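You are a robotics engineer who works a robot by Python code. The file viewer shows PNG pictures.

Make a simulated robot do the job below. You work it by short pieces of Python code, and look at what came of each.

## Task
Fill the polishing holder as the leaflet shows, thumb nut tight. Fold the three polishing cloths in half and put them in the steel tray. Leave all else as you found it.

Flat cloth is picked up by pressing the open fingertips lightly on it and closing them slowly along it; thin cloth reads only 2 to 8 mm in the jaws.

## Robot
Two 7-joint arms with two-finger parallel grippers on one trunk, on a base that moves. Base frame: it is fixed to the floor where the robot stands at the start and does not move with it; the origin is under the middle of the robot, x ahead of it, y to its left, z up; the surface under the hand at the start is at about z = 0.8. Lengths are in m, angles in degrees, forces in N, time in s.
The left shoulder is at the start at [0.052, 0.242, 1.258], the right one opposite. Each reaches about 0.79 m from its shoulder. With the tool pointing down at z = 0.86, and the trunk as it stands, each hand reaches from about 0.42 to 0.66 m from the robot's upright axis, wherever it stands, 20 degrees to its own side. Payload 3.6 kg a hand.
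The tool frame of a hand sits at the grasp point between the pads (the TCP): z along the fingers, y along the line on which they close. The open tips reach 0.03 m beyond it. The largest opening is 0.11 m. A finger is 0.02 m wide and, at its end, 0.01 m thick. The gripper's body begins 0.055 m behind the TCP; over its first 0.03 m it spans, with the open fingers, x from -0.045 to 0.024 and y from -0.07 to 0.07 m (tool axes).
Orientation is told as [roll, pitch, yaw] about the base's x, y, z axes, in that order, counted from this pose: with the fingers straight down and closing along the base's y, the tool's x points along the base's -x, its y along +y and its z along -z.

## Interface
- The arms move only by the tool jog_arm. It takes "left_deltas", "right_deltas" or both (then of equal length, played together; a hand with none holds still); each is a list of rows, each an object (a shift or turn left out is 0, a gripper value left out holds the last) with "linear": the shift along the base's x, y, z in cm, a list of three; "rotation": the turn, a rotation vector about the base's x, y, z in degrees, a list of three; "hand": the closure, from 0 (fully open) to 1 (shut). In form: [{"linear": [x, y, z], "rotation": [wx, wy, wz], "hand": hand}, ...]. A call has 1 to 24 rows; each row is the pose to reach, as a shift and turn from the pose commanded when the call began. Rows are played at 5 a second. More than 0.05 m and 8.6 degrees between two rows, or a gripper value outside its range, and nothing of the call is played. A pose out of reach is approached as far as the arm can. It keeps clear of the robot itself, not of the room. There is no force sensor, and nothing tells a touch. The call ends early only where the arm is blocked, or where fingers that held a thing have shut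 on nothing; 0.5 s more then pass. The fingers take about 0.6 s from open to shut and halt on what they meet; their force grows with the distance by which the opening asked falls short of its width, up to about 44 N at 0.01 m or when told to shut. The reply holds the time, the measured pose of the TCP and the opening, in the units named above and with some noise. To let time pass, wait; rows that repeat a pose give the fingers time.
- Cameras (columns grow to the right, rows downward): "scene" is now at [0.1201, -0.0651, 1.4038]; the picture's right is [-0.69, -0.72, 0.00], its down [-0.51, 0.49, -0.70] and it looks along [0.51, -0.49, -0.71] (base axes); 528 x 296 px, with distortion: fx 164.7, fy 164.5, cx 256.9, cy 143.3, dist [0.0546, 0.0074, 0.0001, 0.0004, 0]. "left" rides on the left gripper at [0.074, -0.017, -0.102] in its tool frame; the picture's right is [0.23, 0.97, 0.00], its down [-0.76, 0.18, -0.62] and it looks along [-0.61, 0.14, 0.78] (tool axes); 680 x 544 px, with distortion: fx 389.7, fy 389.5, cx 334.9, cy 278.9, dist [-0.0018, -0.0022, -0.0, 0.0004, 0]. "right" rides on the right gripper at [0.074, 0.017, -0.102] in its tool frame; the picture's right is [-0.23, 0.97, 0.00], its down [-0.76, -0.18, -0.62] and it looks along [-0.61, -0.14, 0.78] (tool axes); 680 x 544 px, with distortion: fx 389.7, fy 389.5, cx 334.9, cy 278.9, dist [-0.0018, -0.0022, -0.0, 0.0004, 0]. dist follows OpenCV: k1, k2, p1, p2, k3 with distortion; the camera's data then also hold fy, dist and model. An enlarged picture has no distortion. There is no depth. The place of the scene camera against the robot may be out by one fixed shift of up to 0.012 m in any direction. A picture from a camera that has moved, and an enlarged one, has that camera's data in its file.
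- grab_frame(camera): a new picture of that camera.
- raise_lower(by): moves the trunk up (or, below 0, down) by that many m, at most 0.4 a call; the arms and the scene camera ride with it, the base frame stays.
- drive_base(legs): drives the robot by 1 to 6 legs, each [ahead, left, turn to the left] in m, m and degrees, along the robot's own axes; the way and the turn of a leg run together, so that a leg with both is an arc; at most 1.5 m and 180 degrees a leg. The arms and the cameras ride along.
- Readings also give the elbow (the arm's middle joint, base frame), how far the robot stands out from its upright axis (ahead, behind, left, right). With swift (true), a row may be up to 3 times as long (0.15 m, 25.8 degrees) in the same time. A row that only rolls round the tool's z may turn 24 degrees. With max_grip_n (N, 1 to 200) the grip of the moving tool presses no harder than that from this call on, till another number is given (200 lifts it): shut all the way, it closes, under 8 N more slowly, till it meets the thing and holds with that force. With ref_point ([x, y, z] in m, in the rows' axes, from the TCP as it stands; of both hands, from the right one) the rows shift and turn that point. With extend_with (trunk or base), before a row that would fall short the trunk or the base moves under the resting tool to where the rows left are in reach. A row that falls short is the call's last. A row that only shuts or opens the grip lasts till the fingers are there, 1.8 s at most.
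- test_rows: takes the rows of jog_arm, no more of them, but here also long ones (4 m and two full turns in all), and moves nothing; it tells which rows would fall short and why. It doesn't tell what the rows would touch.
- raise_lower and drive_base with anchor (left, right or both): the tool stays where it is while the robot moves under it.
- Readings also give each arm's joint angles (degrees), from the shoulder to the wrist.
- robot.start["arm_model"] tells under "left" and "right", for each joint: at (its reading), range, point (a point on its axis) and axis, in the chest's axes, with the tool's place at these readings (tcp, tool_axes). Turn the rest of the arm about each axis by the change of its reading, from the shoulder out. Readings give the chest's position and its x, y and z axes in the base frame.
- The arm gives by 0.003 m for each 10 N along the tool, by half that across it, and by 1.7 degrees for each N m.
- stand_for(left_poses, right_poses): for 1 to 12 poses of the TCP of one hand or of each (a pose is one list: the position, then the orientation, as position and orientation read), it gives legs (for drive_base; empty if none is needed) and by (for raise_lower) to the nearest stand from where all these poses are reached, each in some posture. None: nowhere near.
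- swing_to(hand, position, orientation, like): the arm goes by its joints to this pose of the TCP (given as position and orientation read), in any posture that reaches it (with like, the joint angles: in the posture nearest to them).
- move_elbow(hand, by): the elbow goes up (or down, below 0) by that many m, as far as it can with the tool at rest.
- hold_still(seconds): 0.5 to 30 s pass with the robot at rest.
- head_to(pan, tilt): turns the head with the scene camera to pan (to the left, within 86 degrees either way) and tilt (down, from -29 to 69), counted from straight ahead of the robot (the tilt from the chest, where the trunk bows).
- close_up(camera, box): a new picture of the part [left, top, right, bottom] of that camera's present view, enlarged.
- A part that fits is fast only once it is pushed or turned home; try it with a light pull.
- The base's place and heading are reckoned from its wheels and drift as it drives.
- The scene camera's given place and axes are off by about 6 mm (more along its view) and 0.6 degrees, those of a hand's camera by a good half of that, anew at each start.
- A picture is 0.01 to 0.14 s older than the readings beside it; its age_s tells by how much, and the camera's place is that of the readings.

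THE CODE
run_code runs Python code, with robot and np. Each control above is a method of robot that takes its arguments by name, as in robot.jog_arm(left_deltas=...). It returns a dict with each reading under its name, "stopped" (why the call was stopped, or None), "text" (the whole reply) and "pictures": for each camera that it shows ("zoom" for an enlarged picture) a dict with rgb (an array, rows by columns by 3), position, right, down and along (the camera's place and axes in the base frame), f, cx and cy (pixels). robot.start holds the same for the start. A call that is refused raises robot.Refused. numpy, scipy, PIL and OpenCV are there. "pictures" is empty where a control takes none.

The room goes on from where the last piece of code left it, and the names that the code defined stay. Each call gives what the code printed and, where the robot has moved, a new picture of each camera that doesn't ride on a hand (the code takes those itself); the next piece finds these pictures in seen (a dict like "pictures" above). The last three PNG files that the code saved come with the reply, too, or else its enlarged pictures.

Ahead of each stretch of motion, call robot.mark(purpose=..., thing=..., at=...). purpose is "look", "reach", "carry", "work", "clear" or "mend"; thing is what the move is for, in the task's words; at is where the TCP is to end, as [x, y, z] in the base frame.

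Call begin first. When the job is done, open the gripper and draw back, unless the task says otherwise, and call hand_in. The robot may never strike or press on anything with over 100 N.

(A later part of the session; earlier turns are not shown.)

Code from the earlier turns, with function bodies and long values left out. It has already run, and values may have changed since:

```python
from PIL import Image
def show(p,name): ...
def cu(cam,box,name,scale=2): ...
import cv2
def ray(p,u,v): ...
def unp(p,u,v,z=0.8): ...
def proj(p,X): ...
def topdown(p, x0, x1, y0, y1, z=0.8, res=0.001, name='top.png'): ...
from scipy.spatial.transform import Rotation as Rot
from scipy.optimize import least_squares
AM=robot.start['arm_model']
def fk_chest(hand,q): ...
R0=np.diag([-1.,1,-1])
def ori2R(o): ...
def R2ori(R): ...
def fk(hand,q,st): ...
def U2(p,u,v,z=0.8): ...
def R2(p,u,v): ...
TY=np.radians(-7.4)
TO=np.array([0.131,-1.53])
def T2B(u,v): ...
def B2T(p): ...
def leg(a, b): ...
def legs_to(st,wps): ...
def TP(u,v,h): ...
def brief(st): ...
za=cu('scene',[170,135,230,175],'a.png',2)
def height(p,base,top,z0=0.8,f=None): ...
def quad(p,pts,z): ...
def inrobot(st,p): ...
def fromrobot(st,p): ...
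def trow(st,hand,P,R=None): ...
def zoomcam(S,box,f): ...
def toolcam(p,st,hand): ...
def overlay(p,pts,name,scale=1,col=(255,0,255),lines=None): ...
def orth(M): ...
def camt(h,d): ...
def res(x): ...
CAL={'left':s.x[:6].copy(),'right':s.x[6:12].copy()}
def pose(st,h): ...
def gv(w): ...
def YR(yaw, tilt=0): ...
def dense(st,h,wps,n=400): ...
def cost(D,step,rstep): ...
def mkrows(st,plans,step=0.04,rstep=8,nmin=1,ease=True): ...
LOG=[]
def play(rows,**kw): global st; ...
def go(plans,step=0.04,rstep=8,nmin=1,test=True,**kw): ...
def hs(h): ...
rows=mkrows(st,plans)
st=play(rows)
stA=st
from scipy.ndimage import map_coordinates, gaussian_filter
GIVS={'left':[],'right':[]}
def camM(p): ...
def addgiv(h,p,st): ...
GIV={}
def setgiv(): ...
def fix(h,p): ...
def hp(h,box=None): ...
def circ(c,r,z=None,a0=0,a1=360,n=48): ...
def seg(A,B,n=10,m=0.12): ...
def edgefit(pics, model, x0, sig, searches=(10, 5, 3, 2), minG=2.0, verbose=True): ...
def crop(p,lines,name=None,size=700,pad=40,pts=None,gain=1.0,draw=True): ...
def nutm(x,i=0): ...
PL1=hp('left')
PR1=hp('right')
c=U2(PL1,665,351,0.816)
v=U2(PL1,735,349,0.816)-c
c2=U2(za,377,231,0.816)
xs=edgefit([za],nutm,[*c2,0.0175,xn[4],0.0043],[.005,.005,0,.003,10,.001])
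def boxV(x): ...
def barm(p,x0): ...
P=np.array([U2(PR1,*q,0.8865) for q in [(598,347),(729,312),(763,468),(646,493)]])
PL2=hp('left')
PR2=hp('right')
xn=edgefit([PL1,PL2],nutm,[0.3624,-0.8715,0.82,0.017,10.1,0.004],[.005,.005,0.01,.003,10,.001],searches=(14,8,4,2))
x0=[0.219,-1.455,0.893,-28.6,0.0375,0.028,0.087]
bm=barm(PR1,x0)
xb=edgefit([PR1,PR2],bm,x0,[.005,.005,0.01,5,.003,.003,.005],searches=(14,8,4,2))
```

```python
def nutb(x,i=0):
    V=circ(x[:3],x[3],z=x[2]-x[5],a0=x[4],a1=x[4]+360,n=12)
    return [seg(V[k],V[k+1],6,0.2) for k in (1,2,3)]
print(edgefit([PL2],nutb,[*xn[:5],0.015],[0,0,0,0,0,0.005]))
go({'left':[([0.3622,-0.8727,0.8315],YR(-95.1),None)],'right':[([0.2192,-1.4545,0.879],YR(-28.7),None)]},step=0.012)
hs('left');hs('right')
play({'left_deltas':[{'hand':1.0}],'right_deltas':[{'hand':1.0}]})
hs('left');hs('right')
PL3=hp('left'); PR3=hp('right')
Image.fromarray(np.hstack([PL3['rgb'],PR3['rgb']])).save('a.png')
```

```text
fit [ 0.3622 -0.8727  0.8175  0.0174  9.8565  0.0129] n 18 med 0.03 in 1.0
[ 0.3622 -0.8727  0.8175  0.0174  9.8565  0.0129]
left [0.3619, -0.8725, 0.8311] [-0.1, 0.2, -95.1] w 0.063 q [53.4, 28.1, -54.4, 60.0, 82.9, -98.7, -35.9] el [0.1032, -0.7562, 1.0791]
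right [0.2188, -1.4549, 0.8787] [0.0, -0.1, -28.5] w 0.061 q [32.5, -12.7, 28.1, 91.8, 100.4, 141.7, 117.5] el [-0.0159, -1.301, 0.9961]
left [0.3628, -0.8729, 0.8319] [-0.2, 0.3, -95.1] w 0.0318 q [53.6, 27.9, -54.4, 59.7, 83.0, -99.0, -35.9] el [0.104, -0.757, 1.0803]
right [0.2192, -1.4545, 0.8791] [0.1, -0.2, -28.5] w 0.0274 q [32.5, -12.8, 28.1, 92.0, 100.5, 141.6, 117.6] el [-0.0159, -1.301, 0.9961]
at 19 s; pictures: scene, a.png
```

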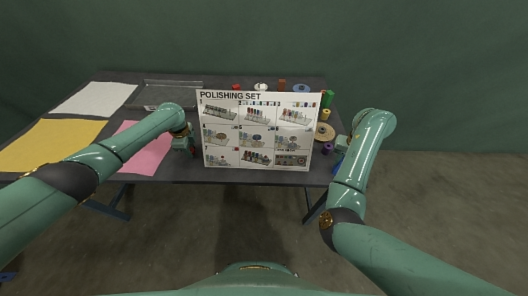

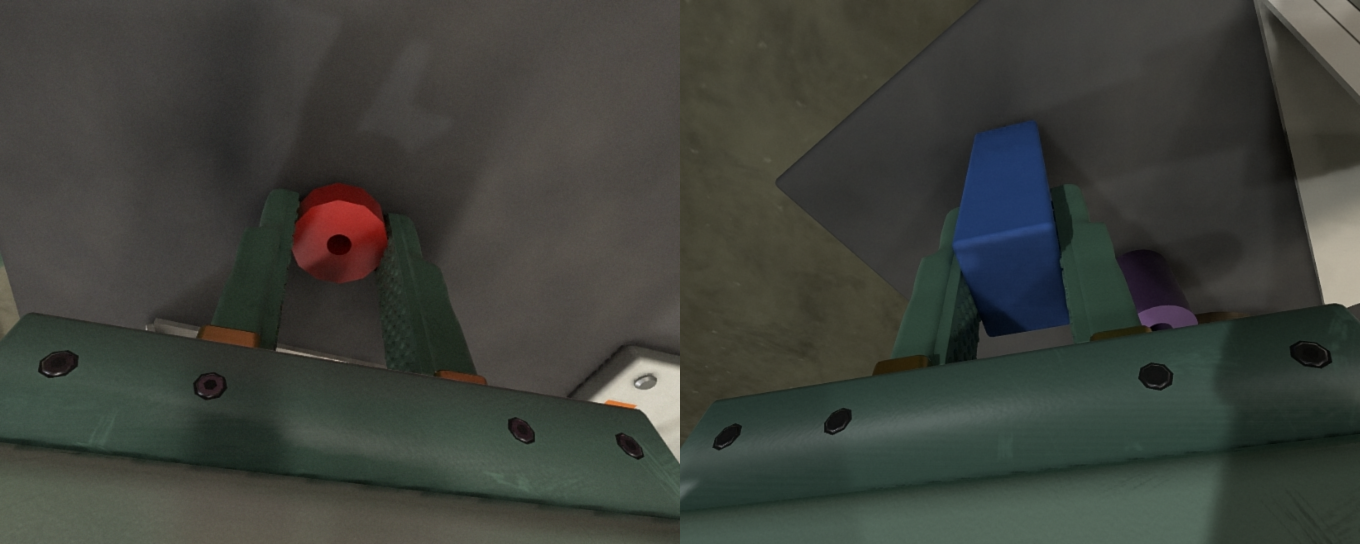

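```python
def chest_model(ua,va,hd,by):
    # in table frame
    ahead=np.interp(by,[-0.35,-0.3,-0.2,-0.1,0,0.2],[0.18,0.145,0.08,0.045,0.032,0.02]); pitch=np.interp(by,[-0.35,-0.2,0,0.2],[25,12,5.2,3])
    C=Rot.from_euler('z',hd,degrees=True).as_matrix()@Rot.from_euler('y',pitch,degrees=True).as_matrix()
    c=np.array([ua+ahead*np.cos(np.radians(hd)),va+ahead*np.sin(np.radians(hd)),1.259+by])
    return {'chest axes':C.T,'chest position':c}
_AX={h:np.array([np.array(a)/np.linalg.norm(a) for a in AM[h]['axis']]) for h in AM}
_PT={h:np.array(AM[h]['point']) for h in AM}
def _rot(a,t):
    K=np.array([[0,-a[2],a[1]],[a[2],0,-a[0]],[-a[1],a[0],0]]); return np.eye(3)+np.sin(t)*K+(1-np.cos(t))*K@K
def fkj(h,q,ch):
    R=np.array(ch['chest axes']).T.copy(); t=np.array(ch['chest position'],float); pts=[];ax=[]
    dq=np.radians(np.array(q)-AM[h]['at'])
    for i in range(7):
        a=_AX[h][i]; p=_PT[h][i]; pts.append(R@p+t); ax.append(R@a)
        Ri=_rot(a,dq[i]); t=t+R@(p-Ri@p); R=R@Ri
    P=R@np.array(AM[h]['tcp'])+t; pts=np.array(pts); ax=np.array(ax)
    J=np.vstack([np.cross(ax,P-pts).T,ax.T])
    return P,R@np.array(AM[h]['tool_axes']).T,pts,J
RNG=np.array(AM['right']['range'])
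def ik(h,P,R,q0,ch,it=60):
    q=np.array(q0,float)
    for k in range(it):
        p,r,pts,J=fkj(h,q,ch); e=np.r_[P-p,0.2*Rot.from_matrix(R@r.T).as_rotvec()]
        if np.linalg.norm(e)<2e-4: return q,pts,True
        J=J.copy(); J[3:]*=0.2
        dq=J.T@np.linalg.solve(J@J.T+1e-4*np.eye(6),e); dq*=min(1,0.3/np.abs(dq).max())
        q=np.clip(q+np.degrees(dq),RNG[:,0],RNG[:,1])
    return q,pts,False
def sols(h,P,R,ch,n=40,seed=0):
    rg=np.random.default_rng(seed); out=[]
    for i in range(n):
        q,pts,ok=ik(h,np.array(P,float),R,rg.uniform(RNG[:,0]*0.8,RNG[:,1]*0.8),ch)
        if ok: out.append((q,pts))
    return out
def margin(q): return np.minimum(q-RNG[:,0],RNG[:,1]-q).min()
def rep(name,h,P,R,ch,n=30):
    S=sols(h,P,R,ch,n); s=name+': '
    for sg in (1,-1):
        A=[a for a in S if np.sign(a[0][5])==sg]
        if A:
            b=max(A,key=lambda a:min(margin(a[0]),40)+0*a[1][3][2]); s+=f"\n    {b[0].round(0)} el {b[1][3].round(2)} n={len(A)} elz {min(a[1][3][2] for a in A):.2f}-{max(a[1][3][2] for a in A):.2f}"
    print(s)
ch=chest_model(0.34,-0.29,150,-0.1)
print(fkj('right',np.zeros(7),ch)[2][1])
rep('brown pocket','right',[0.422,0.6285,0.885],YR(-90,-42),ch)
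rep('brown pick','right',[0.565,0.278,0.88],YR(-90,-42),ch)
rep('blue pocket','right',[0.422,0.454,0.885],YR(90),ch)
rep('blue pocket b','right',[0.422,0.454,0.885],YR(-90),ch)
rep('white pick','right',[0.512,0.382,0.88],YR(185),ch)
rep('white pick b','right',[0.512,0.382,0.88],YR(5),ch)
rep('green pick','right',[0.465,0.043,0.88],YR(22),ch)
rep('green pocket','right',[0.422,0.512,0.885],YR(90),ch)
rep('coarse','right',[0.338,0.60,0.85],YR(-90,-35),ch)
print(YR(-90,-42))
```

```text
[ 0.4052 -0.0487  1.1563]
brown pocket: 
    [ 81.  35. 101.  52. 114.  53. -56.] el [0.31 0.24 1.08] n=10 elz 0.99-1.17
    [  36.   82.  -44.   52.   77.  -44. -125.] el [0.52 0.24 1.11] n=14 elz 0.99-1.16
brown pick: 
    [ 108.   44.  120.  134.  114.  105. -166.] el [0.34 0.26 1.17] n=3 elz 1.06-1.17
    [  58.   18.  120.  134.   43. -135.  148.] el [0.28 0.16 0.95] n=14 elz 0.85-1.31
blue pocket: 
    [ 83.  24.  93.  76.  69. 110. 104.] el [0.26 0.22 1.08] n=9 elz 1.03-1.25
    [  86.   25.   95.   76.  -45. -106.   -8.] el [0.25 0.22 1.09] n=12 elz 0.96-1.27
blue pocket b: 
    [ 34.  99. -53.  76. -96.  77.  15.] el [0.56 0.22 1.19] n=13 elz 0.97-1.27
    [  -9.   67.   34.   76.  107. -121. -105.] el [0.56 0.2  1.05] n=8 elz 0.96-1.27
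white pick: 
    [ 93.  29. 104.  94.  67.  95.  -8.] el [0.27 0.23 1.13] n=11 elz 0.95-1.30
    [  96.   30.  105.   94.  -60.  -91. -132.] el [0.27 0.23 1.14] n=9 elz 0.95-1.31
white pick b: 
    [ 62. 115. -90.  94. -94.  67. -79.] el [0.63 0.16 1.22] n=14 elz 0.96-1.28
    [  74.   26.   95.   94.  -27. -121.   66.] el [0.28 0.21 1.04] n=10 elz 0.95-1.11
green pick: 
green pocket: 
    [ 81.  36.  89.  51.  73. 109. 118.] el [0.32 0.24 1.08] n=5 elz 1.02-1.08
    [  87.   36.   97.   51.  -52. -101.    3.] el [0.31 0.25 1.11] n=11 elz 1.01-1.21
coarse: 
    [ 82.  26. 103.  52. 102.  53. -43.] el [0.26 0.22 1.07] n=8 elz 0.98-1.17
    [  37.   68.  -26.   52.   66.  -63. -120.] el [0.47 0.24 1.05] n=8 elz 1.00-1.05
[[-0.      1.     -0.    ]
 [ 0.7431  0.      0.6691]
 [ 0.6691  0.     -0.7431]]
at 19 s; pictures: none, as the robot has not moved
```

```python
hd=st['robot x, y, heading'][2]
plans={'left':[([0.358,-0.870,0.875],None,None),(fromrobot(st,[0.49,0.29,0.95]),None,None),(fromrobot(st,[0.38,0.27,0.98]),YR(hd-70),None)],
       'right':[([0.216,-1.456,0.92],None,None),(fromrobot(st,[0.38,-0.43,1.0]),YR(hd-42),None),(fromrobot(st,[0.22,-0.52,1.03]),YR(hd-60),None)]}
rows=mkrows(st,plans); print(len(rows['left_deltas']),robot.test_rows(**rows)['text'])
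print('now',B2T(st['robot x, y, heading']),hd+7.4)
# table corner as the right hand camera saw it
cn=U2(PR1,303,296,0.803); e1=U2(PR1,640,2,0.803); e2=U2(PR1,700,698,0.803); print(cn,np.degrees(np.arctan2(*(e1-cn)[1::-1])),np.degrees(np.arctan2(*(e2-cn)[1::-1])))
def sim(a,L,n=6):
    out=[]; a=np.array(a,float)
    for l in L:
        for k in range(n):
            w=np.radians(l[2])/n; th=np.radians(a[2])+w/2
            a=a+[ (np.cos(th)*l[0]-np.sin(th)*l[1])/n,(np.sin(th)*l[0]+np.cos(th)*l[1])/n,l[2]/n]; out.append(a.copy())
    return out
L=legs_to(st,[TP(-0.40,-0.28,0),TP(-0.10,-0.60,95),TP(0.34,-0.50,150)]); print(L)
for a in sim(st['robot x, y, heading'],L,5):
    s_={'robot x, y, heading':a}
    print(B2T(a).round(2),round(a[2]+7.4),'R',B2T(fromrobot(s_,[0.22,-0.52,1])).round(2),'L',B2T(fromrobot(s_,[0.38,0.27,1])).round(2))
```

```text
11 every row is in reach
now [-0.3958  0.3883] 1.3000000000000007
[ 0.1482 -1.5466  0.803 ] 83.35061853412071 -7.340593043712164
[[-0.011778692061124377, -0.6681798444189433, -1.3000000000000016], [-0.03738985294305272, -0.49180295799328316, 95.0], [-0.15807226274374173, -0.44158230510095087, 55.0]]
[-0.4   0.25] 1 R [-0.17 -0.26] L [-0.02  0.53]
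[-0.4   0.12] 1 R [-0.17 -0.4 ] L [-0.02  0.4 ]
[-0.4  -0.01] 1 R [-0.17 -0.53] L [-0.02  0.26]
[-0.4  -0.15] 0 R [-0.18 -0.67] L [-0.02  0.13]
[-0.4  -0.28] 0 R [-0.18 -0.8 ] L [-0.02 -0.01]
[-0.39 -0.38] 19 R [-0.01 -0.8 ] L [-0.12  0.  ]
[-0.35 -0.47] 38 R [ 0.14 -0.74] L [-0.22 -0.02]
[-0.28 -0.54] 57 R [ 0.27 -0.64] L [-0.3  -0.07]
[-0.2  -0.59] 76 R [ 0.36 -0.5 ] L [-0.37 -0.15]
[-0.1 -0.6] 95 R [ 0.4  -0.34] L [-0.4  -0.25]
[-0.01 -0.62] 106 R [ 0.43 -0.26] L [-0.37 -0.33]
[ 0.09 -0.61] 117 R [ 0.45 -0.18] L [-0.33 -0.4 ]
[ 0.18 -0.59] 128 R [ 0.45 -0.1 ] L [-0.27 -0.46]
[ 0.27 -0.55] 139 R [ 0.44 -0.02] L [-0.2  -0.51]
[ 0.34 -0.5 ] 150 R [0.41 0.06] L [-0.12 -0.55]
at 19 s; pictures: scene
```

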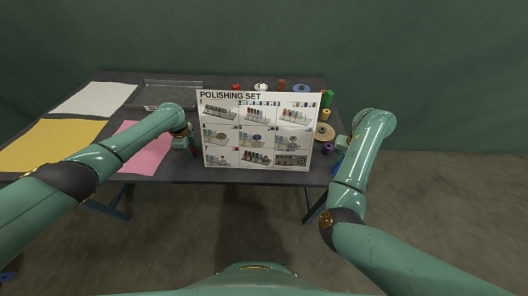

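```python
robot.mark(purpose='carry',thing='blue bar and thumb nut',at=[*T2B(0.41,0.06),1.03])
st=play(rows); hs('left'); hs('right')
assert st['left_grip_width']>0.025 and st['right_grip_width']>0.02
st=robot.drive_base(legs=L); brief(st)
robot.mark(purpose='look',thing='polishing holder',at=st['right_position'])
st=robot.head_to(pan=-60,tilt=45)
S3=robot.grab_frame(camera='scene')['pictures']['scene']
z=cu('scene',[170,60,370,200],'a.png',2)
```

```text
left [0.194, -0.8656, 0.9795] [0.4, 0.0, -75.7] w 0.0318 q [54.7, 59.1, -59.6, 123.2, 109.8, -117.9, 27.7] el [0.0398, -0.6201, 1.1499]
right [-0.048, -1.6348, 1.0301] [0.2, 0.0, -66.0] w 0.0274 q [71.1, 0.6, 83.0, 125.3, 51.6, 141.2, 63.5] el [0.096, -1.4011, 1.133]
stopped None
clock 32.8
left_position [-0.0551, -2.0237, 0.9794]
left_orientation [0.2, -0.4, 76.2]
left_grip_width 0.0318
left_joint angles [54.5, 59.2, -59.3, 123.0, 109.9, -117.5, 27.1]
left_elbow [-0.0338, -2.313, 1.1501]
right_position [0.5202, -1.4589, 1.03]
right_orientation [0.1, 0.1, 86.0]
right_grip_width 0.0274
right_joint angles [71.1, 0.5, 83.0, 125.4, 51.6, 141.2, 63.5]
right_elbow [0.283, -1.5981, 1.133]
robot x, y, heading [0.4123, -2.0153, 145.9]
stands out [0.44, 0.32, 0.57, 0.57]
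chest position [0.382, -1.9953, 1.2586]
at 35 s; pictures: scene, a.png
```

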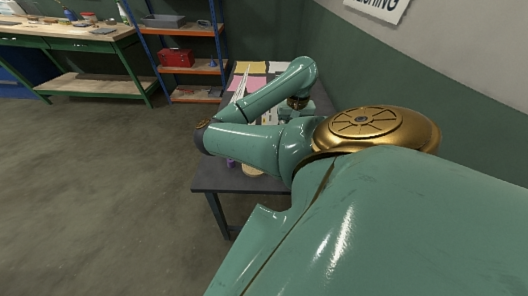

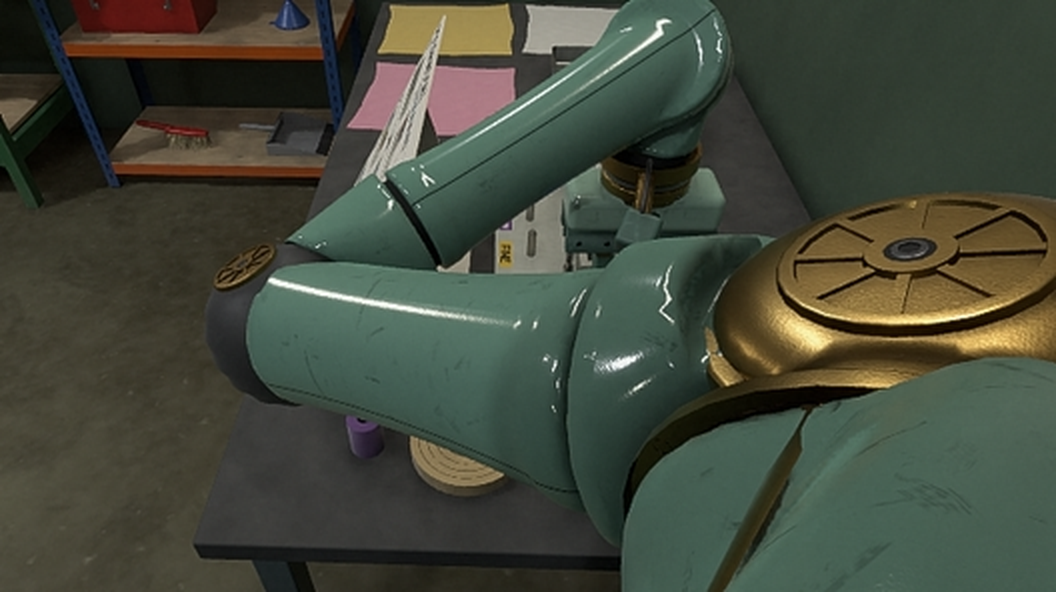

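```python
PR=hp('right'); addgiv('right',PR['raw'],st); PLn=hp('left'); addgiv('left',PLn['raw'],st)
overlay(PR,[[*T2B(0.372,0.291),0.922],[*T2B(0.372,0.291),0.812],[*T2B(0.422,0.396),0.845],[*T2B(0.375,0.065),0.846],[*T2B(0.465,0.043),0.89],[*T2B(0.26,0.098),0.83]],'right.png',2)
print('corner',B2T(U2(z,196,544,0.803)),B2T(U2(z,620,549,0.803)),'leaf top left',B2T(U2(z,444,15,1.064)))
def simarm(h,q0,ch,Ps,Rs,W=np.ones(7)):
    q=np.array(q0,float); out=[]
    for P,R in zip(Ps,Rs):
        for k in range(4):
            p,r,pts,J=fkj(h,q,ch); e=np.r_[P-p,Rot.from_matrix(R@r.T).as_rotvec()]
            Wi=np.diag(1/W); q=q+np.degrees(Wi@J.T@np.linalg.solve(J@Wi@J.T+1e-6*np.eye(6),e))
        out.append((q.copy(),pts))
    return out
np.set_printoptions(linewidth=160)
seq=[stA]+LOG[1:]
for a,b in zip([dict(stA,**{'left_joint angles':[79.4,6.5,-87.3,104.9,113.5,-116.1,135.8],'right_joint angles':[45.6,-17.4,54.2,107.6,72.0,150.8,52.6]})]+LOG[:-1],LOG):
    for h in ('left','right'):
        q0=a[h+'_joint angles']; q1=b[h+'_joint angles']
        p0,r0,_,_=fkj(h,q0,b); p1,r1,_,_=fkj(h,q1,b); rv=Rot.from_matrix(r1@r0.T).as_rotvec()
        ts=np.linspace(0,1,30)[1:]
        o=simarm(h,q0,b,[p0+(p1-p0)*t for t in ts],[Rot.from_rotvec(rv*t).as_matrix()@r0 for t in ts])
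        print(h,np.array(q1),o[-1][0].round(1),np.array(b[h+'_elbow']).round(3),o[-1][1][3].round(3))
```

```text
corner [0.0027 0.0009] [0.4034 0.0187] leaf top left [0.1904 0.632 ]
left [  57.5   33.   -53.8   70.    92.4 -110.7  -29.5] [  58.6   33.6  -56.    70.    93.3 -109.3  -29.6] [ 0.109 -0.732  1.103] [ 0.11  -0.73   1.107]
right [ 39.  -18.2  32.8  99.5  74.7 159.1  93.9] [ 39.8 -19.3  34.3  99.5  75.4 156.4  95. ] [ 0.011 -1.276  1.021] [ 0.013 -1.272  1.024]
left [  54.2   30.1  -54.    64.1   85.8 -102.3  -32.9] [  54.2   30.1  -54.    64.1   85.8 -102.3  -32.9] [ 0.103 -0.746  1.086] [ 0.103 -0.746  1.086]
right [ 34.7 -13.7  28.5  94.7  90.3 150.8 108.6] [ 33.5 -11.5  25.7  94.7  91.1 153.8 108.7] [-0.006 -1.297  1.003] [-0.011 -1.307  0.999]
left [ 53.4  28.1 -54.4  60.   82.9 -98.7 -35.9] [ 53.4  28.1 -54.5  60.   83.  -98.6 -35.9] [ 0.103 -0.756  1.079] [ 0.103 -0.756  1.079]
right [ 32.5 -12.7  28.1  91.8 100.4 141.7 117.5] [ 32.4 -12.6  28.   91.8 100.5 141.8 117.5] [-0.016 -1.301  0.996] [-0.016 -1.302  0.996]
left [ 53.6  27.9 -54.4  59.7  83.  -99.  -35.9] [ 53.6  27.9 -54.4  59.7  83.  -99.  -35.9] [ 0.104 -0.757  1.08 ] [ 0.104 -0.757  1.08 ]
right [ 32.5 -12.8  28.1  92.  100.5 141.6 117.6] [ 32.5 -12.8  28.1  92.  100.5 141.6 117.6] [-0.016 -1.301  0.996] [-0.016 -1.301  0.996]
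left [  54.7   59.1  -59.6  123.2  109.8 -117.9   27.7] [  53.4   58.7  -58.   123.2  110.  -119.1   28.1] [ 0.04 -0.62  1.15] [ 0.039 -0.621  1.146]
right [ 71.1   0.6  83.  125.3  51.6 141.2  63.5] [ 67.2   1.2  80.7 125.3  46.9 150.1  57.8] [ 0.096 -1.401  1.133] [ 0.087 -1.403  1.115]
at 35 s; pictures: right.png
```

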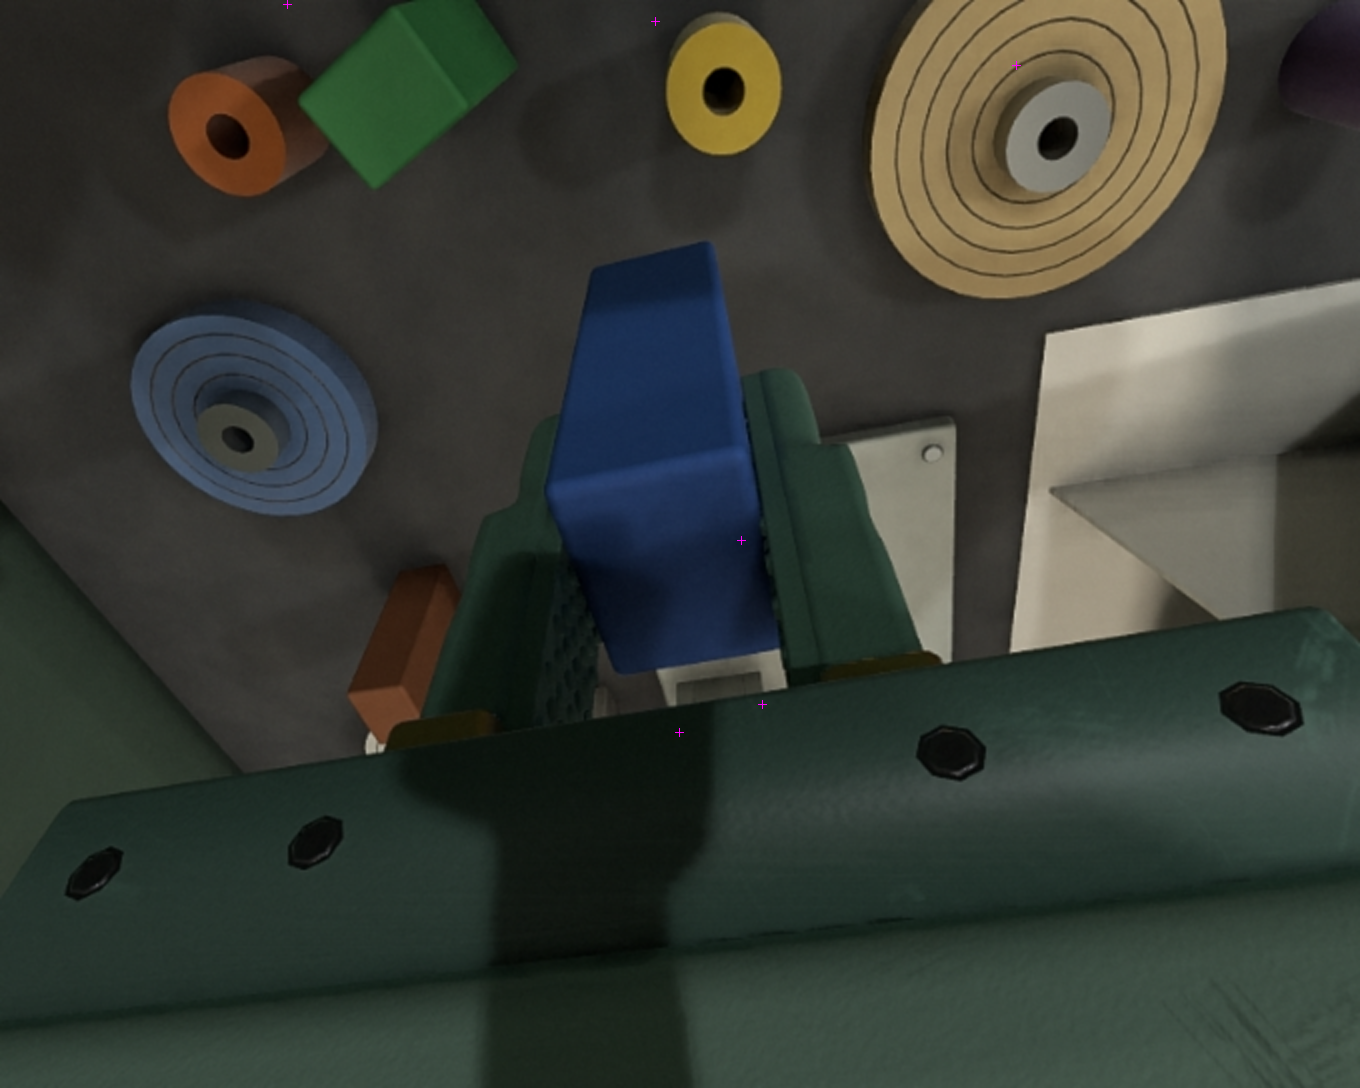

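```python
KN={'yel':(0.3705,0.0651),'or':(0.5296,0.0438),'bw':(0.597,0.1513),'tan':(0.255,0.098),'gr':(0.4606,0.0428),'brown':(0.5654,0.2781)}
ob={'yel':U2(PR,723,90,0.846),'or':U2(PR,227,136,0.846),'bw':U2(PR,237,438,0.833),'tan':U2(PR,1057,137,0.833),'gr':U2(PR,386,98,0.891)}
def register(ob,KN,fixyaw=False):
    global TO,TY
    A=np.array([KN[k] for k in ob]); B=np.array([ob[k][:2] for k in ob]); a=A-A.mean(0); b=B-B.mean(0)
    if not fixyaw: TY=np.arctan2((a[:,0]*b[:,1]-a[:,1]*b[:,0]).sum(),(a*b).sum())
    Rm=np.array([[np.cos(TY),-np.sin(TY)],[np.sin(TY),np.cos(TY)]]); TO=B.mean(0)-Rm@A.mean(0)
    print('TO',TO,'TY',np.degrees(TY),{k:(B2T(ob[k])-KN[k]).round(4) for k in ob})
register(ob,KN)
a=U2(PR,955,430,0.812);b=U2(PR,951,660,0.812); print('plate edge',B2T(a),B2T(b),np.degrees(np.arctan2(*(b-a)[1::-1])))
a=U2(PR,1046,333,0.804);b=U2(PR,1010,652,0.804); print('leaf foot',B2T(a),B2T(b),np.degrees(np.arctan2(*(b-a)[1::-1])))
print('back edge',B2T(U2(PR,0,500,0.803)),B2T(U2(PR,243,773,0.803)))
print('robot',B2T(st['robot x, y, heading']),st['robot x, y, heading'][2]-np.degrees(TY))
print('corner',B2T(U2(z,196,544,0.803)),B2T(U2(z,620,549,0.803)),'leaf top left',B2T(U2(z,444,15,1.064)))
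```

```text
TO [ 0.1224 -1.5135] TY -6.066065642720828 {'yel': array([-0.0013, -0.0024]), 'or': array([0.0005, 0.0003]), 'bw': array([-0.0016,  0.0016]), 'tan': array([0.0032, 0.0024]), 'gr': array([-0.0007, -0.002 ])}
plate edge [0.2828 0.2232] [0.2804 0.3784] 84.81117236946362
leaf foot [0.2427 0.1868] [0.2436 0.3874] 83.66006841939176
back edge [0.7533 0.175 ] [0.7509 0.405 ]
robot [ 0.3412 -0.4685] 151.96606564272082
corner [ 0.013  -0.0146] [ 0.414  -0.0062] leaf top left [0.2154 0.6118]
at 35 s; pictures: none, as the robot has not moved
```

```python
def T3(u,v,z): return np.array([*T2B(u,v),z])
def B3(P):
    P=np.atleast_2d(P); d=P[:,:2]-TO; c,s=np.cos(TY),np.sin(TY)
    return np.stack([c*d[:,0]+s*d[:,1],-s*d[:,0]+c*d[:,1],P[:,2]],1)
def TR(yaw,tilt=0): return YR(yaw+np.degrees(TY),tilt)
def dbox(P,c,hs_,R=None):
    d=P-np.array(c); 
    if R is not None: d=d@R
    q=np.abs(d)-np.array(hs_); return np.linalg.norm(np.maximum(q,0),axis=1)+np.minimum(q.max(1),0)
def Rz(a): return Rot.from_euler('z',a,degrees=True).as_matrix()
OBS={'leaflet':((0.133,0.396,0.933),(0.003,0.213,0.153),Rot.from_euler('y',30,degrees=True).as_matrix()),
 'prop':((0.17,0.396,0.87),(0.06,0.14,0.07),None),
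 'wall':((1.27,0.5,1),(0.5,3,2),None),'table':((0.378,0.705,0.785),(0.378,0.72,0.018),None),
 'rack':((0.422,0.512,0.825),(0.026,0.15,0.022),None),'spindle':((0.372,0.291,0.87),(0.005,0.005,0.057),None),
 'pins':((0.338,0.515,0.83),(0.005,0.09,0.022),None),
 'brown':((0.565,0.278,0.847),(0.014,0.019,0.044),None),'red':((0.5135,0.519,0.847),(0.019,0.014,0.044),Rz(115)),
 'white':((0.512,0.382,0.847),(0.019,0.014,0.044),Rz(5)),'green':((0.4606,0.0428,0.847),(0.019,0.014,0.044),Rz(22)),
 'orange':((0.53,0.044,0.825),(0.016,0.016,0.022),None),'yellow':((0.37,0.064,0.825),(0.016,0.016,0.022),None),'purple':((0.155,0.106,0.825),(0.016,0.016,0.022),None),
 'tan':((0.257,0.099,0.818),(0.05,0.05,0.016),None),'bw':((0.597,0.152,0.818),(0.04,0.04,0.016),None),'ww':((0.614,0.391,0.818),(0.035,0.035,0.016),None)}
def grid(x,y,z): return np.array([[a,b,c] for a in x for b in y for c in z])
def handpts(h,w,held=None):
    sg=1 if h=='right' else -1
    d={'body':grid(np.linspace(-0.045,0.024,5),np.linspace(-0.07,0.07,11),(-0.055,-0.085,-0.12)),
       'cam':grid((0.058,0.095),(sg*0.017-0.018,sg*0.017+0.018),(-0.09,-0.125)),
       'fing':np.vstack([grid((-0.01,0.01),(-w/2-0.01,-w/2,w/2,w/2+0.01),(0.027,0.015,0.005)),grid((-0.01,0.01),(-w/2-0.02,-w/2,w/2,w/2+0.02),(-0.005,-0.02,-0.04))])}
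    if held is not None: d['held']=held
    return d
def clear(h,q,ch,w=0.06,held=None,skip=()):
    P,R,pts,_=fkj(h,q,ch); t=np.linspace(0,1,8)[:,None]
    parts={'upper':(pts[1]*(1-t)+pts[3]*t,0.056),'fore':(pts[3]*(1-t)+pts[5]*t,0.047),'wrist':(np.array([pts[5],pts[6]]),0.055)}
    for k,v in handpts(h,w,held).items(): parts[k]=(v@R.T+P,0)
    out={}
    for k,(X,r) in parts.items():
        X=B3(X)
        for o,(c,hs_,Ro) in OBS.items():
            if o in skip or (k,o) in skip: continue
            out[(k,o)]=dbox(X,c,hs_,Ro).min()-r
    return out
def simrows(h,rows,s0,w=0.06,held=None,skip=(),show=4,q0=None):
    q0=s0[h+'_joint angles'] if q0 is None else q0
    p0,r0,_,_=fkj(h,q0,s0); Ps=[];Rs=[]; pv=np.zeros(6)
    for r in rows[h+'_deltas']:
        x=np.r_[r.get('linear',[0,0,0]),r.get('rotation',[0,0,0])]
        for t in (0.5,1):
            y=pv+(x-pv)*t; Ps.append(p0+y[:3]/100); Rs.append(Rot.from_rotvec(y[3:],degrees=True).as_matrix()@r0)
        pv=x
    o=simarm(h,q0,s0,Ps,Rs); best={}
    for i,(q,pts) in enumerate(o):
        for k,v in clear(h,q,s0,w,held,skip).items():
            if v<best.get(k,(9,))[0]: best[k]=(round(float(v),3),i//2)
    Q=np.array([a[0] for a in o]); mg=np.minimum(Q-RNG[:,0],RNG[:,1]-Q).min(0)
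    print(' n',len(Ps)//2,'end q',Q[-1].round(0),'el',B3(o[-1][1][3])[0].round(3),'margins',mg.round(0)); print('  ',sorted(best.items(),key=lambda a:a[1])[:show])
    s=dict(s0); s[h+'_joint angles']=Q[-1]; s[h+'_position']=Ps[-1]; s[h+'_orientation']=R2ori(Rs[-1]); return s
def shifted(s,du,dv,dz=0):
    s=dict(s); d=T2B(du,dv)-TO; d=np.r_[d,dz]
    for k in ('chest position','left_position','right_position'): s[k]=np.array(s[k])+d
    s['robot x, y, heading']=np.array(s['robot x, y, heading'])+[d[0],d[1],0]; return s
def sg(s,h,wps,**kw): return simrows(h,mkrows(s,{h:wps}),s,**kw)
barpts=grid((-0.019,0.019),(-0.014,0.014),(0.076,0.04,0))
print(B3(st['right_position']))
s=shifted(st,0.05,0.178); print(B3(s['right_position']),B3(fkj('right',s['right_joint angles'],s)[2]))
print(sorted(clear('right',s['right_joint angles'],s,0.028,barpts).items(),key=lambda a:a[1])[:4])
s1=sg(s,'right',[(T3(0.435,0.37,1.0),TR(90)),(T3(0.422,0.454,0.94),TR(90))],w=0.028,held=barpts)
s2=sg(s1,'right',[(T3(0.422,0.454,0.888),TR(90))],w=0.028)
s3=sg(s2,'right',[(T3(0.422,0.454,0.93),TR(90)),(T3(0.48,0.41,0.95),TR(40)),(T3(0.512,0.382,0.93),TR(5)),(T3(0.512,0.382,0.88),TR(5))])
s3=sg(s2,'right',[(T3(0.422,0.454,0.93),TR(90)),(T3(0.48,0.41,0.95),TR(140)),(T3(0.512,0.382,0.93),TR(185)),(T3(0.512,0.382,0.88),TR(185))])
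```

```text
[[0.3908 0.0963 1.0299]]
[[0.4408 0.2743 1.0299]] [[ 0.4243 -0.1113  1.2569]
 [ 0.4563 -0.0513  1.2569]
 [ 0.3813 -0.0104  1.2187]
 [ 0.2189  0.1113  1.1329]
 [ 0.2822  0.1807  1.1555]
 [ 0.4418  0.2741  1.2202]
 [ 0.4415  0.274   1.1651]]
[(('upper', 'leaflet'), np.float64(0.04208626603287211)), (('fore', 'leaflet'), np.float64(0.05108626603287211)), (('held', 'spindle'), np.float64(0.05597282419686972)), (('fing', 'spindle'), np.float64(0.08592542893548323))]
 n 7 end q [ 47.  26.  67.  71.  96. 139. 112.] el [0.365 0.178 1.063] margins [100.  25.  64.  21.  68.  15.  60.]
   [(('held', 'rack'), (0.017, 6)), (('upper', 'leaflet'), (0.02, 2)), (('fore', 'leaflet'), (0.029, 2)), (('held', 'white'), (0.05, 4))]
 n 2 end q [ 44.  25.  70.  65. 107. 125. 123.] el [0.371 0.17  1.052] margins [110.  48.  77.  63.  57.  29.  49.]
   [(('fing', 'rack'), (0.014, 1)), (('body', 'red'), (0.054, 1)), (('fing', 'pins'), (0.056, 1)), (('fing', 'table'), (0.058, 1))]
 n 14 end q [ 28.  20.  77.  87. 105. 142. 187.] el [0.415 0.119 0.997] margins [ 94.  43.  69.  51.  59.   7. -15.]
   [(('fing', 'white'), (0.016, 13)), (('fing', 'rack'), (0.026, 0)), (('fing', 'pins'), (0.044, 0)), (('body', 'white'), (0.044, 13))]
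 n 16 end q [ 37.  18.  84.  87.  99. 135.   4.] el [0.38  0.131 1.014] margins [103.  41.  63.  51.  59.  12.  51.]
   [(('fing', 'white'), (0.016, 15)), (('fing', 'rack'), (0.026, 0)), (('fing', 'pins'), (0.044, 0)), (('body', 'white'), (0.044, 15))]
at 35 s; pictures: none, as the robot has not moved
```

```python
def drive_T(u,v,h=None):
    global st
    x,y,hd=st['robot x, y, heading']; hd2=hd if h is None else h+np.degrees(TY)
    L=[leg([x,y,hd],[*T2B(u,v),hd2])]
    st=robot.drive_base(legs=L); LOG.append({k:v for k,v in st.items() if k not in('pictures','text')})
    if st['stopped']: print('STOPPED',st['stopped'])
    print('robot T',B2T(st['robot x, y, heading']).round(3),round(st['robot x, y, heading'][2]-np.degrees(TY),1),'right T',B3(st['right_position'])[0])
wp=[(T3(0.375,0.262,1.02),TR(90))]
s1=sg(st,'right',wp,w=0.028,held=barpts)
s=shifted(s1,0.05,0.178); print(sorted(clear('right',s['right_joint angles'],s,0.028,barpts).items(),key=lambda a:a[1])[:4])
robot.mark(purpose='carry',thing='blue bar',at=list(T3(0.422,0.454,0.888)))
go({'right':wp}); hs('right'); print(B3(st['right_elbow']))
drive_T(0.39,-0.295)
PR=hp('right')
def pocketsT(z=0.847): return [np.array([T3(0.422+a*0.0155,v+b*0.0205,z) for a,b in ((1,1),(1,-1),(-1,-1),(-1,1),(1,1))]) for v in (0.6285,0.5705,0.5125,0.4545,0.3965)]
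overlay(PR,[T3(0.372,0.291,0.925)],'right.png',2,lines=pocketsT())
```

```text
n 6 end q [ 62.  23.  70.  81.  67. 150.  90.] el [0.268 0.011 1.112] margins [99. 25. 64. 21. 97. 14. 82.]
   [(('held', 'spindle'), (0.019, 5)), (('fing', 'spindle'), (0.068, 5)), (('held', 'green'), (0.081, 0)), (('body', 'leaflet'), (0.094, 5))]
[(('upper', 'leaflet'), np.float64(0.05978791774245621)), (('fore', 'leaflet'), np.float64(0.06878791774245621)), (('held', 'white'), np.float64(0.0795056257092996)), (('held', 'red'), np.float64(0.09541546229154735))]
right [0.5236, -1.293, 1.0198] [-0.1, -0.1, 84.1] w 0.0274 q [67.2, 21.2, 75.2, 81.2, 68.0, 139.0, 94.8] el [0.373, -1.5281, 1.1331]
[[0.2507 0.012  1.1331]]
robot T [ 0.389 -0.293] 152.3 right T [0.4221 0.4362 1.0201]
at 38 s; pictures: scene, right.png
```

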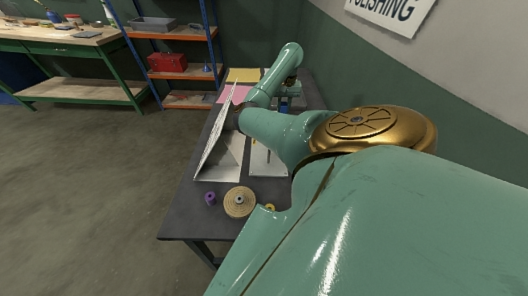

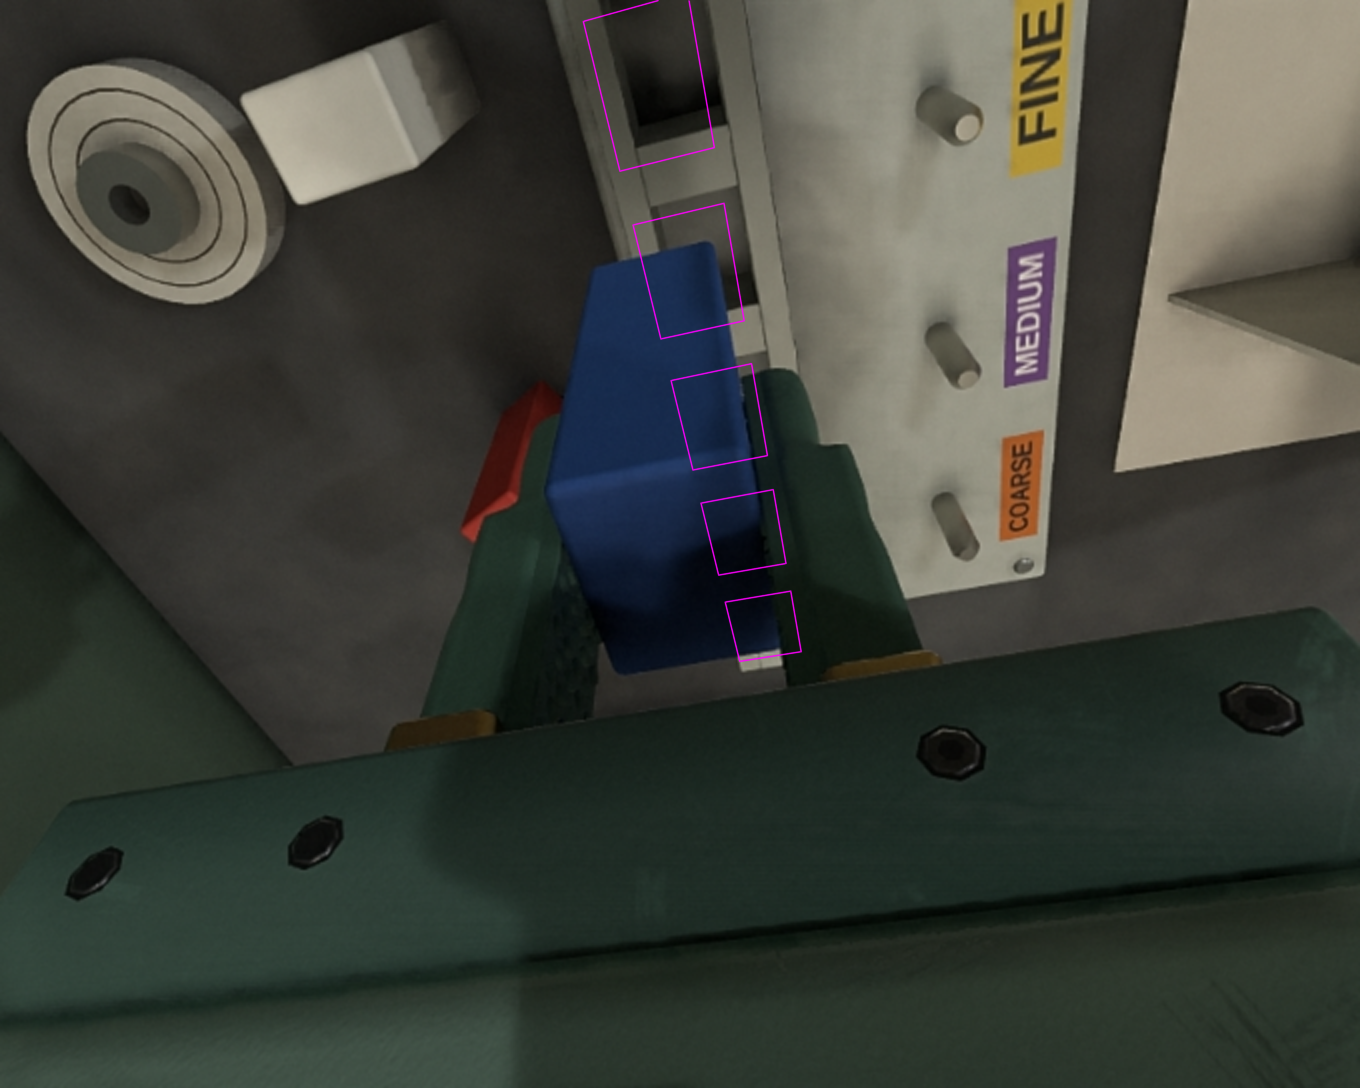

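```python
def hmask(p,w,held=None,dil=7,extra=()):
    H,W=p['rgb'].shape[:2]; m=np.zeros((H,W),np.uint8)
    def hull(X):
        uv=proj(p,X); cv2.fillConvexPoly(m,cv2.convexHull(np.clip(uv,-3000,3000).astype(np.int32)),1)
    R,T=p['R'],p['T']
    for s in (-1,1):
        hull(grid((-0.0105,0.0105),(s*w/2,s*(w/2+0.011)),(0.0275,-0.06))@R.T+T)
        hull(grid((-0.012,0.012),(s*w/2,s*(w/2+0.019)),(0.004,-0.06))@R.T+T)
    hull(grid((0.024,-0.02),(-0.072,0.072),(-0.0555,-0.08))@R.T+T)
    if held is not None: hull(held@R.T+T)
    for X in extra: hull(X)
    p['mask']=cv2.dilate(m,np.ones((dil,dil),np.uint8)); return p
def vis_model(pics,model,x0):
    keep=[]
    for i,p in enumerate(pics):
        K=[]
        for L in model(np.array(x0,float),i):
            uv=np.round(proj(p,L)).astype(int); H,W=p['rgb'].shape[:2]
            ok=(uv[:,0]>3)&(uv[:,1]>3)&(uv[:,0]<W-4)&(uv[:,1]<H-4)&((L-p['position'])@p['along']>0.01)
            if 'mask' in p: ok&=p['mask'][np.clip(uv[:,1],0,H-1),np.clip(uv[:,0],0,W-1)]==0
            K.append(ok)
        keep.append(K)
    return lambda x,i=0:[L[k] for L,k in zip(model(x,i),keep[i]) if k.sum()>=2]
def rackm(x,i=0,ks=range(5),outer=True):
    # x: cx,cy (white pocket), z, yaw(of u axis), pitch, Lv, Wu, outerW, end wall
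    a=np.radians(x[3]); eu=np.array([np.cos(a),np.sin(a),0]); ev=np.array([-np.sin(a),np.cos(a),0]); c=np.array(x[:3]); L=[]
    for k in ks:
        V=[c+ev*(k*x[4]+b*x[5]/2)+eu*s*x[6]/2 for s,b in ((1,1),(1,-1),(-1,-1),(-1,1))]
        L+=[seg(V[j],V[(j+1)%4],10,0.08) for j in range(4)]
    if outer:
        V=[c+ev*(2*x[4]+b*(2*x[4]+x[5]/2+x[8]))+eu*s*x[7]/2 for s,b in ((1,1),(1,-1),(-1,-1),(-1,1))]
        L+=[seg(V[j],V[(j+1)%4],(50,10)[j%2],0.03) for j in range(4)]
    return L
# the bar in the grip
def inhand_bar(p,w):
    q=dict(p); Rh=p['R']@R0; T=p['T']   # a frame with z up when the tool points down
    q['position']=Rh.T@(p['position']-T)
    for k in ('right','down','along'): q[k]=Rh.T@p[k]
    return q
q=inhand_bar(PR,0.028); x0=[0,0,0.012,0,0.0382,0.0285,0.0881]; bm=barm(q,x0)
xh=edgefit([q],bm,x0,[.003,.003,0.003,2,0,0,0],searches=(6,4,2))
q3=inhand_bar(PR3,0.028); edgefit([q3],bm,x0,[.003,.003,0.003,2,0,0,0],searches=(6,4,2))
barh=grid((-0.0195,0.0195),(-0.0145,0.0145),(0.0765,-0.0125))
PRa=hmask(PR,0.0275,barh)
P=np.array([U2(PR,*a,0.847) for a in [(635,146),(728,124),(650,208),(737,186)]]); print(B3(P))
c=P[:2].mean(0)-0.0205*np.array([-np.sin(TY),np.cos(TY),0])
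x0=[*c,np.degrees(TY)+0.5,0.058,0.041,0.031,0.05,0.009]
rm=vis_model([PRa],rackm,x0)
xr=edgefit([PRa],rm,x0,[.004,.004,0,2,.002,.003,.003,.004,.003],searches=(7,4,2))
Image.fromarray(np.hstack([crop(PR,rm(xr),size=700),crop(q,bm(xh),size=700)])).save('a.png')
```

```text
fit [ 0.0002 -0.0004  0.0123 -2.5854  0.0382  0.0285  0.0881] n 85 med 0.56 in 0.74
fit [ 0.0001 -0.0006  0.0122 -2.1903  0.0382  0.0285  0.0881] n 86 med 0.59 in 0.8
[[0.4308 0.4112 0.847 ]
 [0.401  0.4116 0.847 ]
 [0.4306 0.4302 0.847 ]
 [0.4013 0.4299 0.847 ]]
fit [ 0.5777 -1.1684  0.847  -5.2792  0.0585  0.0404  0.0302  0.0494  0.009 ] n 86 med 0.17 in 0.98
at 38 s; pictures: a.png
```

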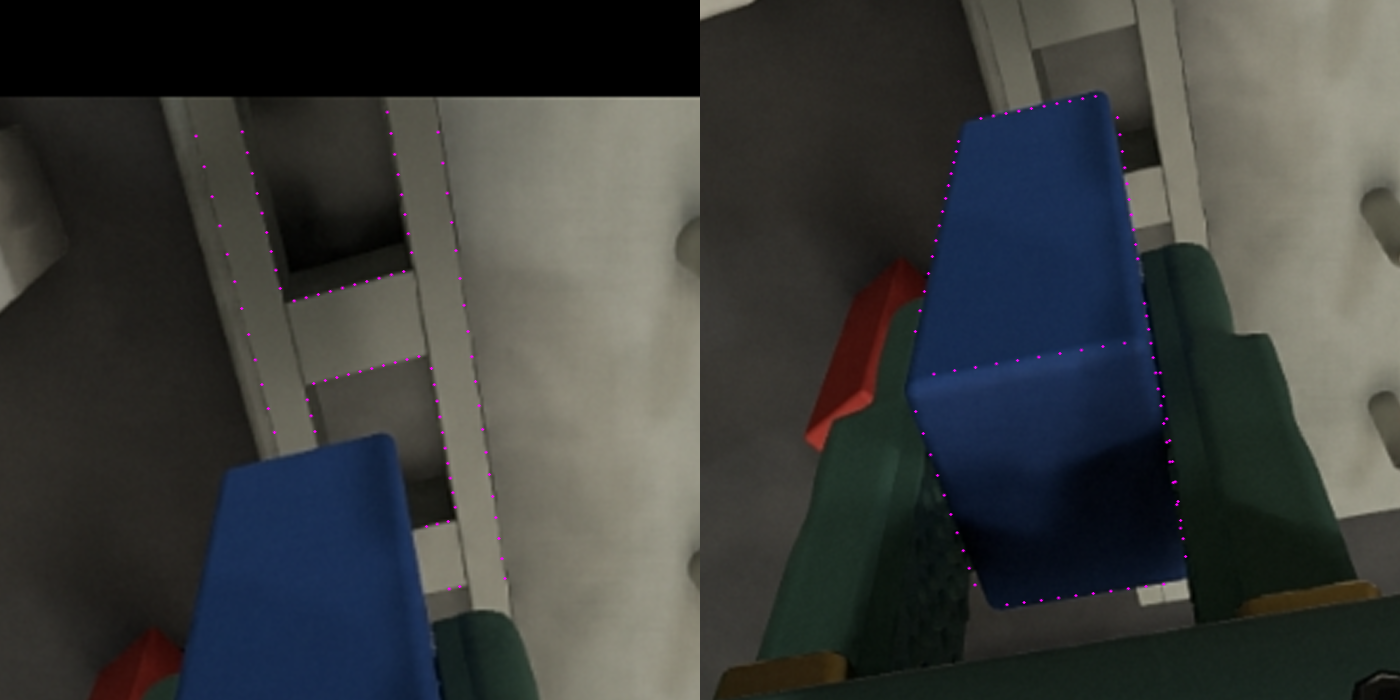

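```python
def pocket(xr,k):
    a=np.radians(xr[3]); return np.array(xr[:3])+k*xr[4]*np.array([-np.sin(a),np.cos(a),0])
c=pocket(xr,1); Rt=YR(xr[3]+90); off=Rt@R0@np.array([0.0002,-0.0004,0])
wp=[(c-off+[0,-0.003,0.115],Rt),(c-off+[0,0,0.085],Rt)]
s1=sg(st,'right',wp,w=0.028,held=barpts)
go({'right':wp},step=0.03); hs('right')
PRb=hmask(hp('right'),0.0275,barh); addgiv('right',PRb['raw'],st)
rm=vis_model([PRa,PRb],rackm,xr)
xr2=edgefit([PRa,PRb],rm,xr,[.004,.004,0.006,2,.002,.003,.003,.004,.003],searches=(7,4,2))
xr3=edgefit([PRb],lambda x,i:rm(x,1),xr2,[.004,.004,0,2,0,0,0,0,0],searches=(4,2))
print('pocket-TCP',pocket(xr3,1)-PRb['T'],R2ori(PRb['R']))
Image.fromarray(np.hstack([crop(PRb,rm(xr3,1),size=700,gain=1.4),crop(PRb,rackm(xr3,ks=[1],outer=False),size=700,gain=1.5,pad=20)])).save('a.png')
```

```text
n 4 end q [ 54.  23.  75.  71.  91. 128. 113.] el [0.334 0.174 1.082] margins [104.  44.  72.  64.  73.  25.  59.]
   [(('held', 'rack'), (0.009, 3)), (('upper', 'leaflet'), (0.053, 0)), (('held', 'table'), (0.053, 3)), (('fing', 'rack'), (0.058, 3))]
right [0.5821, -1.1101, 0.9315] [-0.2, 0.2, 84.8] w 0.0274 q [54.7, 22.6, 75.4, 70.3, 90.9, 127.6, 113.1] el [0.4721, -1.375, 1.0829]
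fit [ 0.5769 -1.1708  0.8689 -5.2323  0.054   0.037   0.0277  0.0459  0.0089] n 135 med 0.33 in 0.93
fit [ 0.5769 -1.171   0.8689 -4.8968  0.054   0.037   0.0277  0.0459  0.0089] n 48 med 0.29 in 0.94
pocket-TCP [-0.0029 -0.0055 -0.0626] [-0.1491  0.2421 84.8545]
at 40 s; pictures: scene, a.png
```

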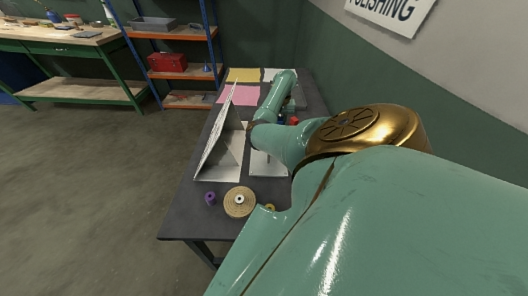

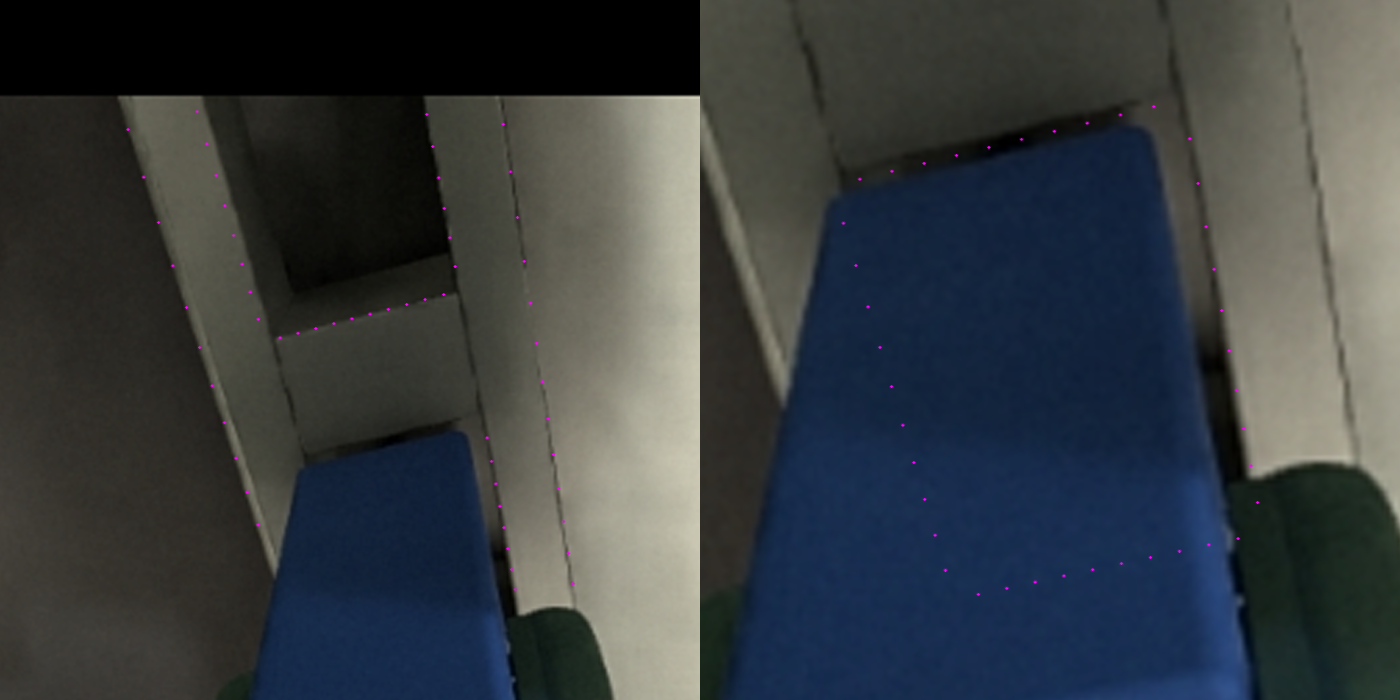

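```python
overlay(dict(PRb,rgb=np.clip(PRb['rgb']*1.4,0,255).astype(np.uint8)),[],'right.png',2,lines=rackm(xr))
print(PRa['T'],PRb['T'],st['robot x, y, heading'],st['chest position'],LOG[-2]['robot x, y, heading'],LOG[-2]['chest position'],PRa['age_s'],PRb['age_s'])
```

```text
[ 0.5903 -1.1259  1.0202] [ 0.5845 -1.1117  0.9315] [0.4781, -1.8458, 146.2] [0.451, -1.8273, 1.2592] [0.4781, -1.8456, 146.2] [0.451, -1.8276, 1.2592] 0.033 0.036
at 40 s; pictures: right.png
```

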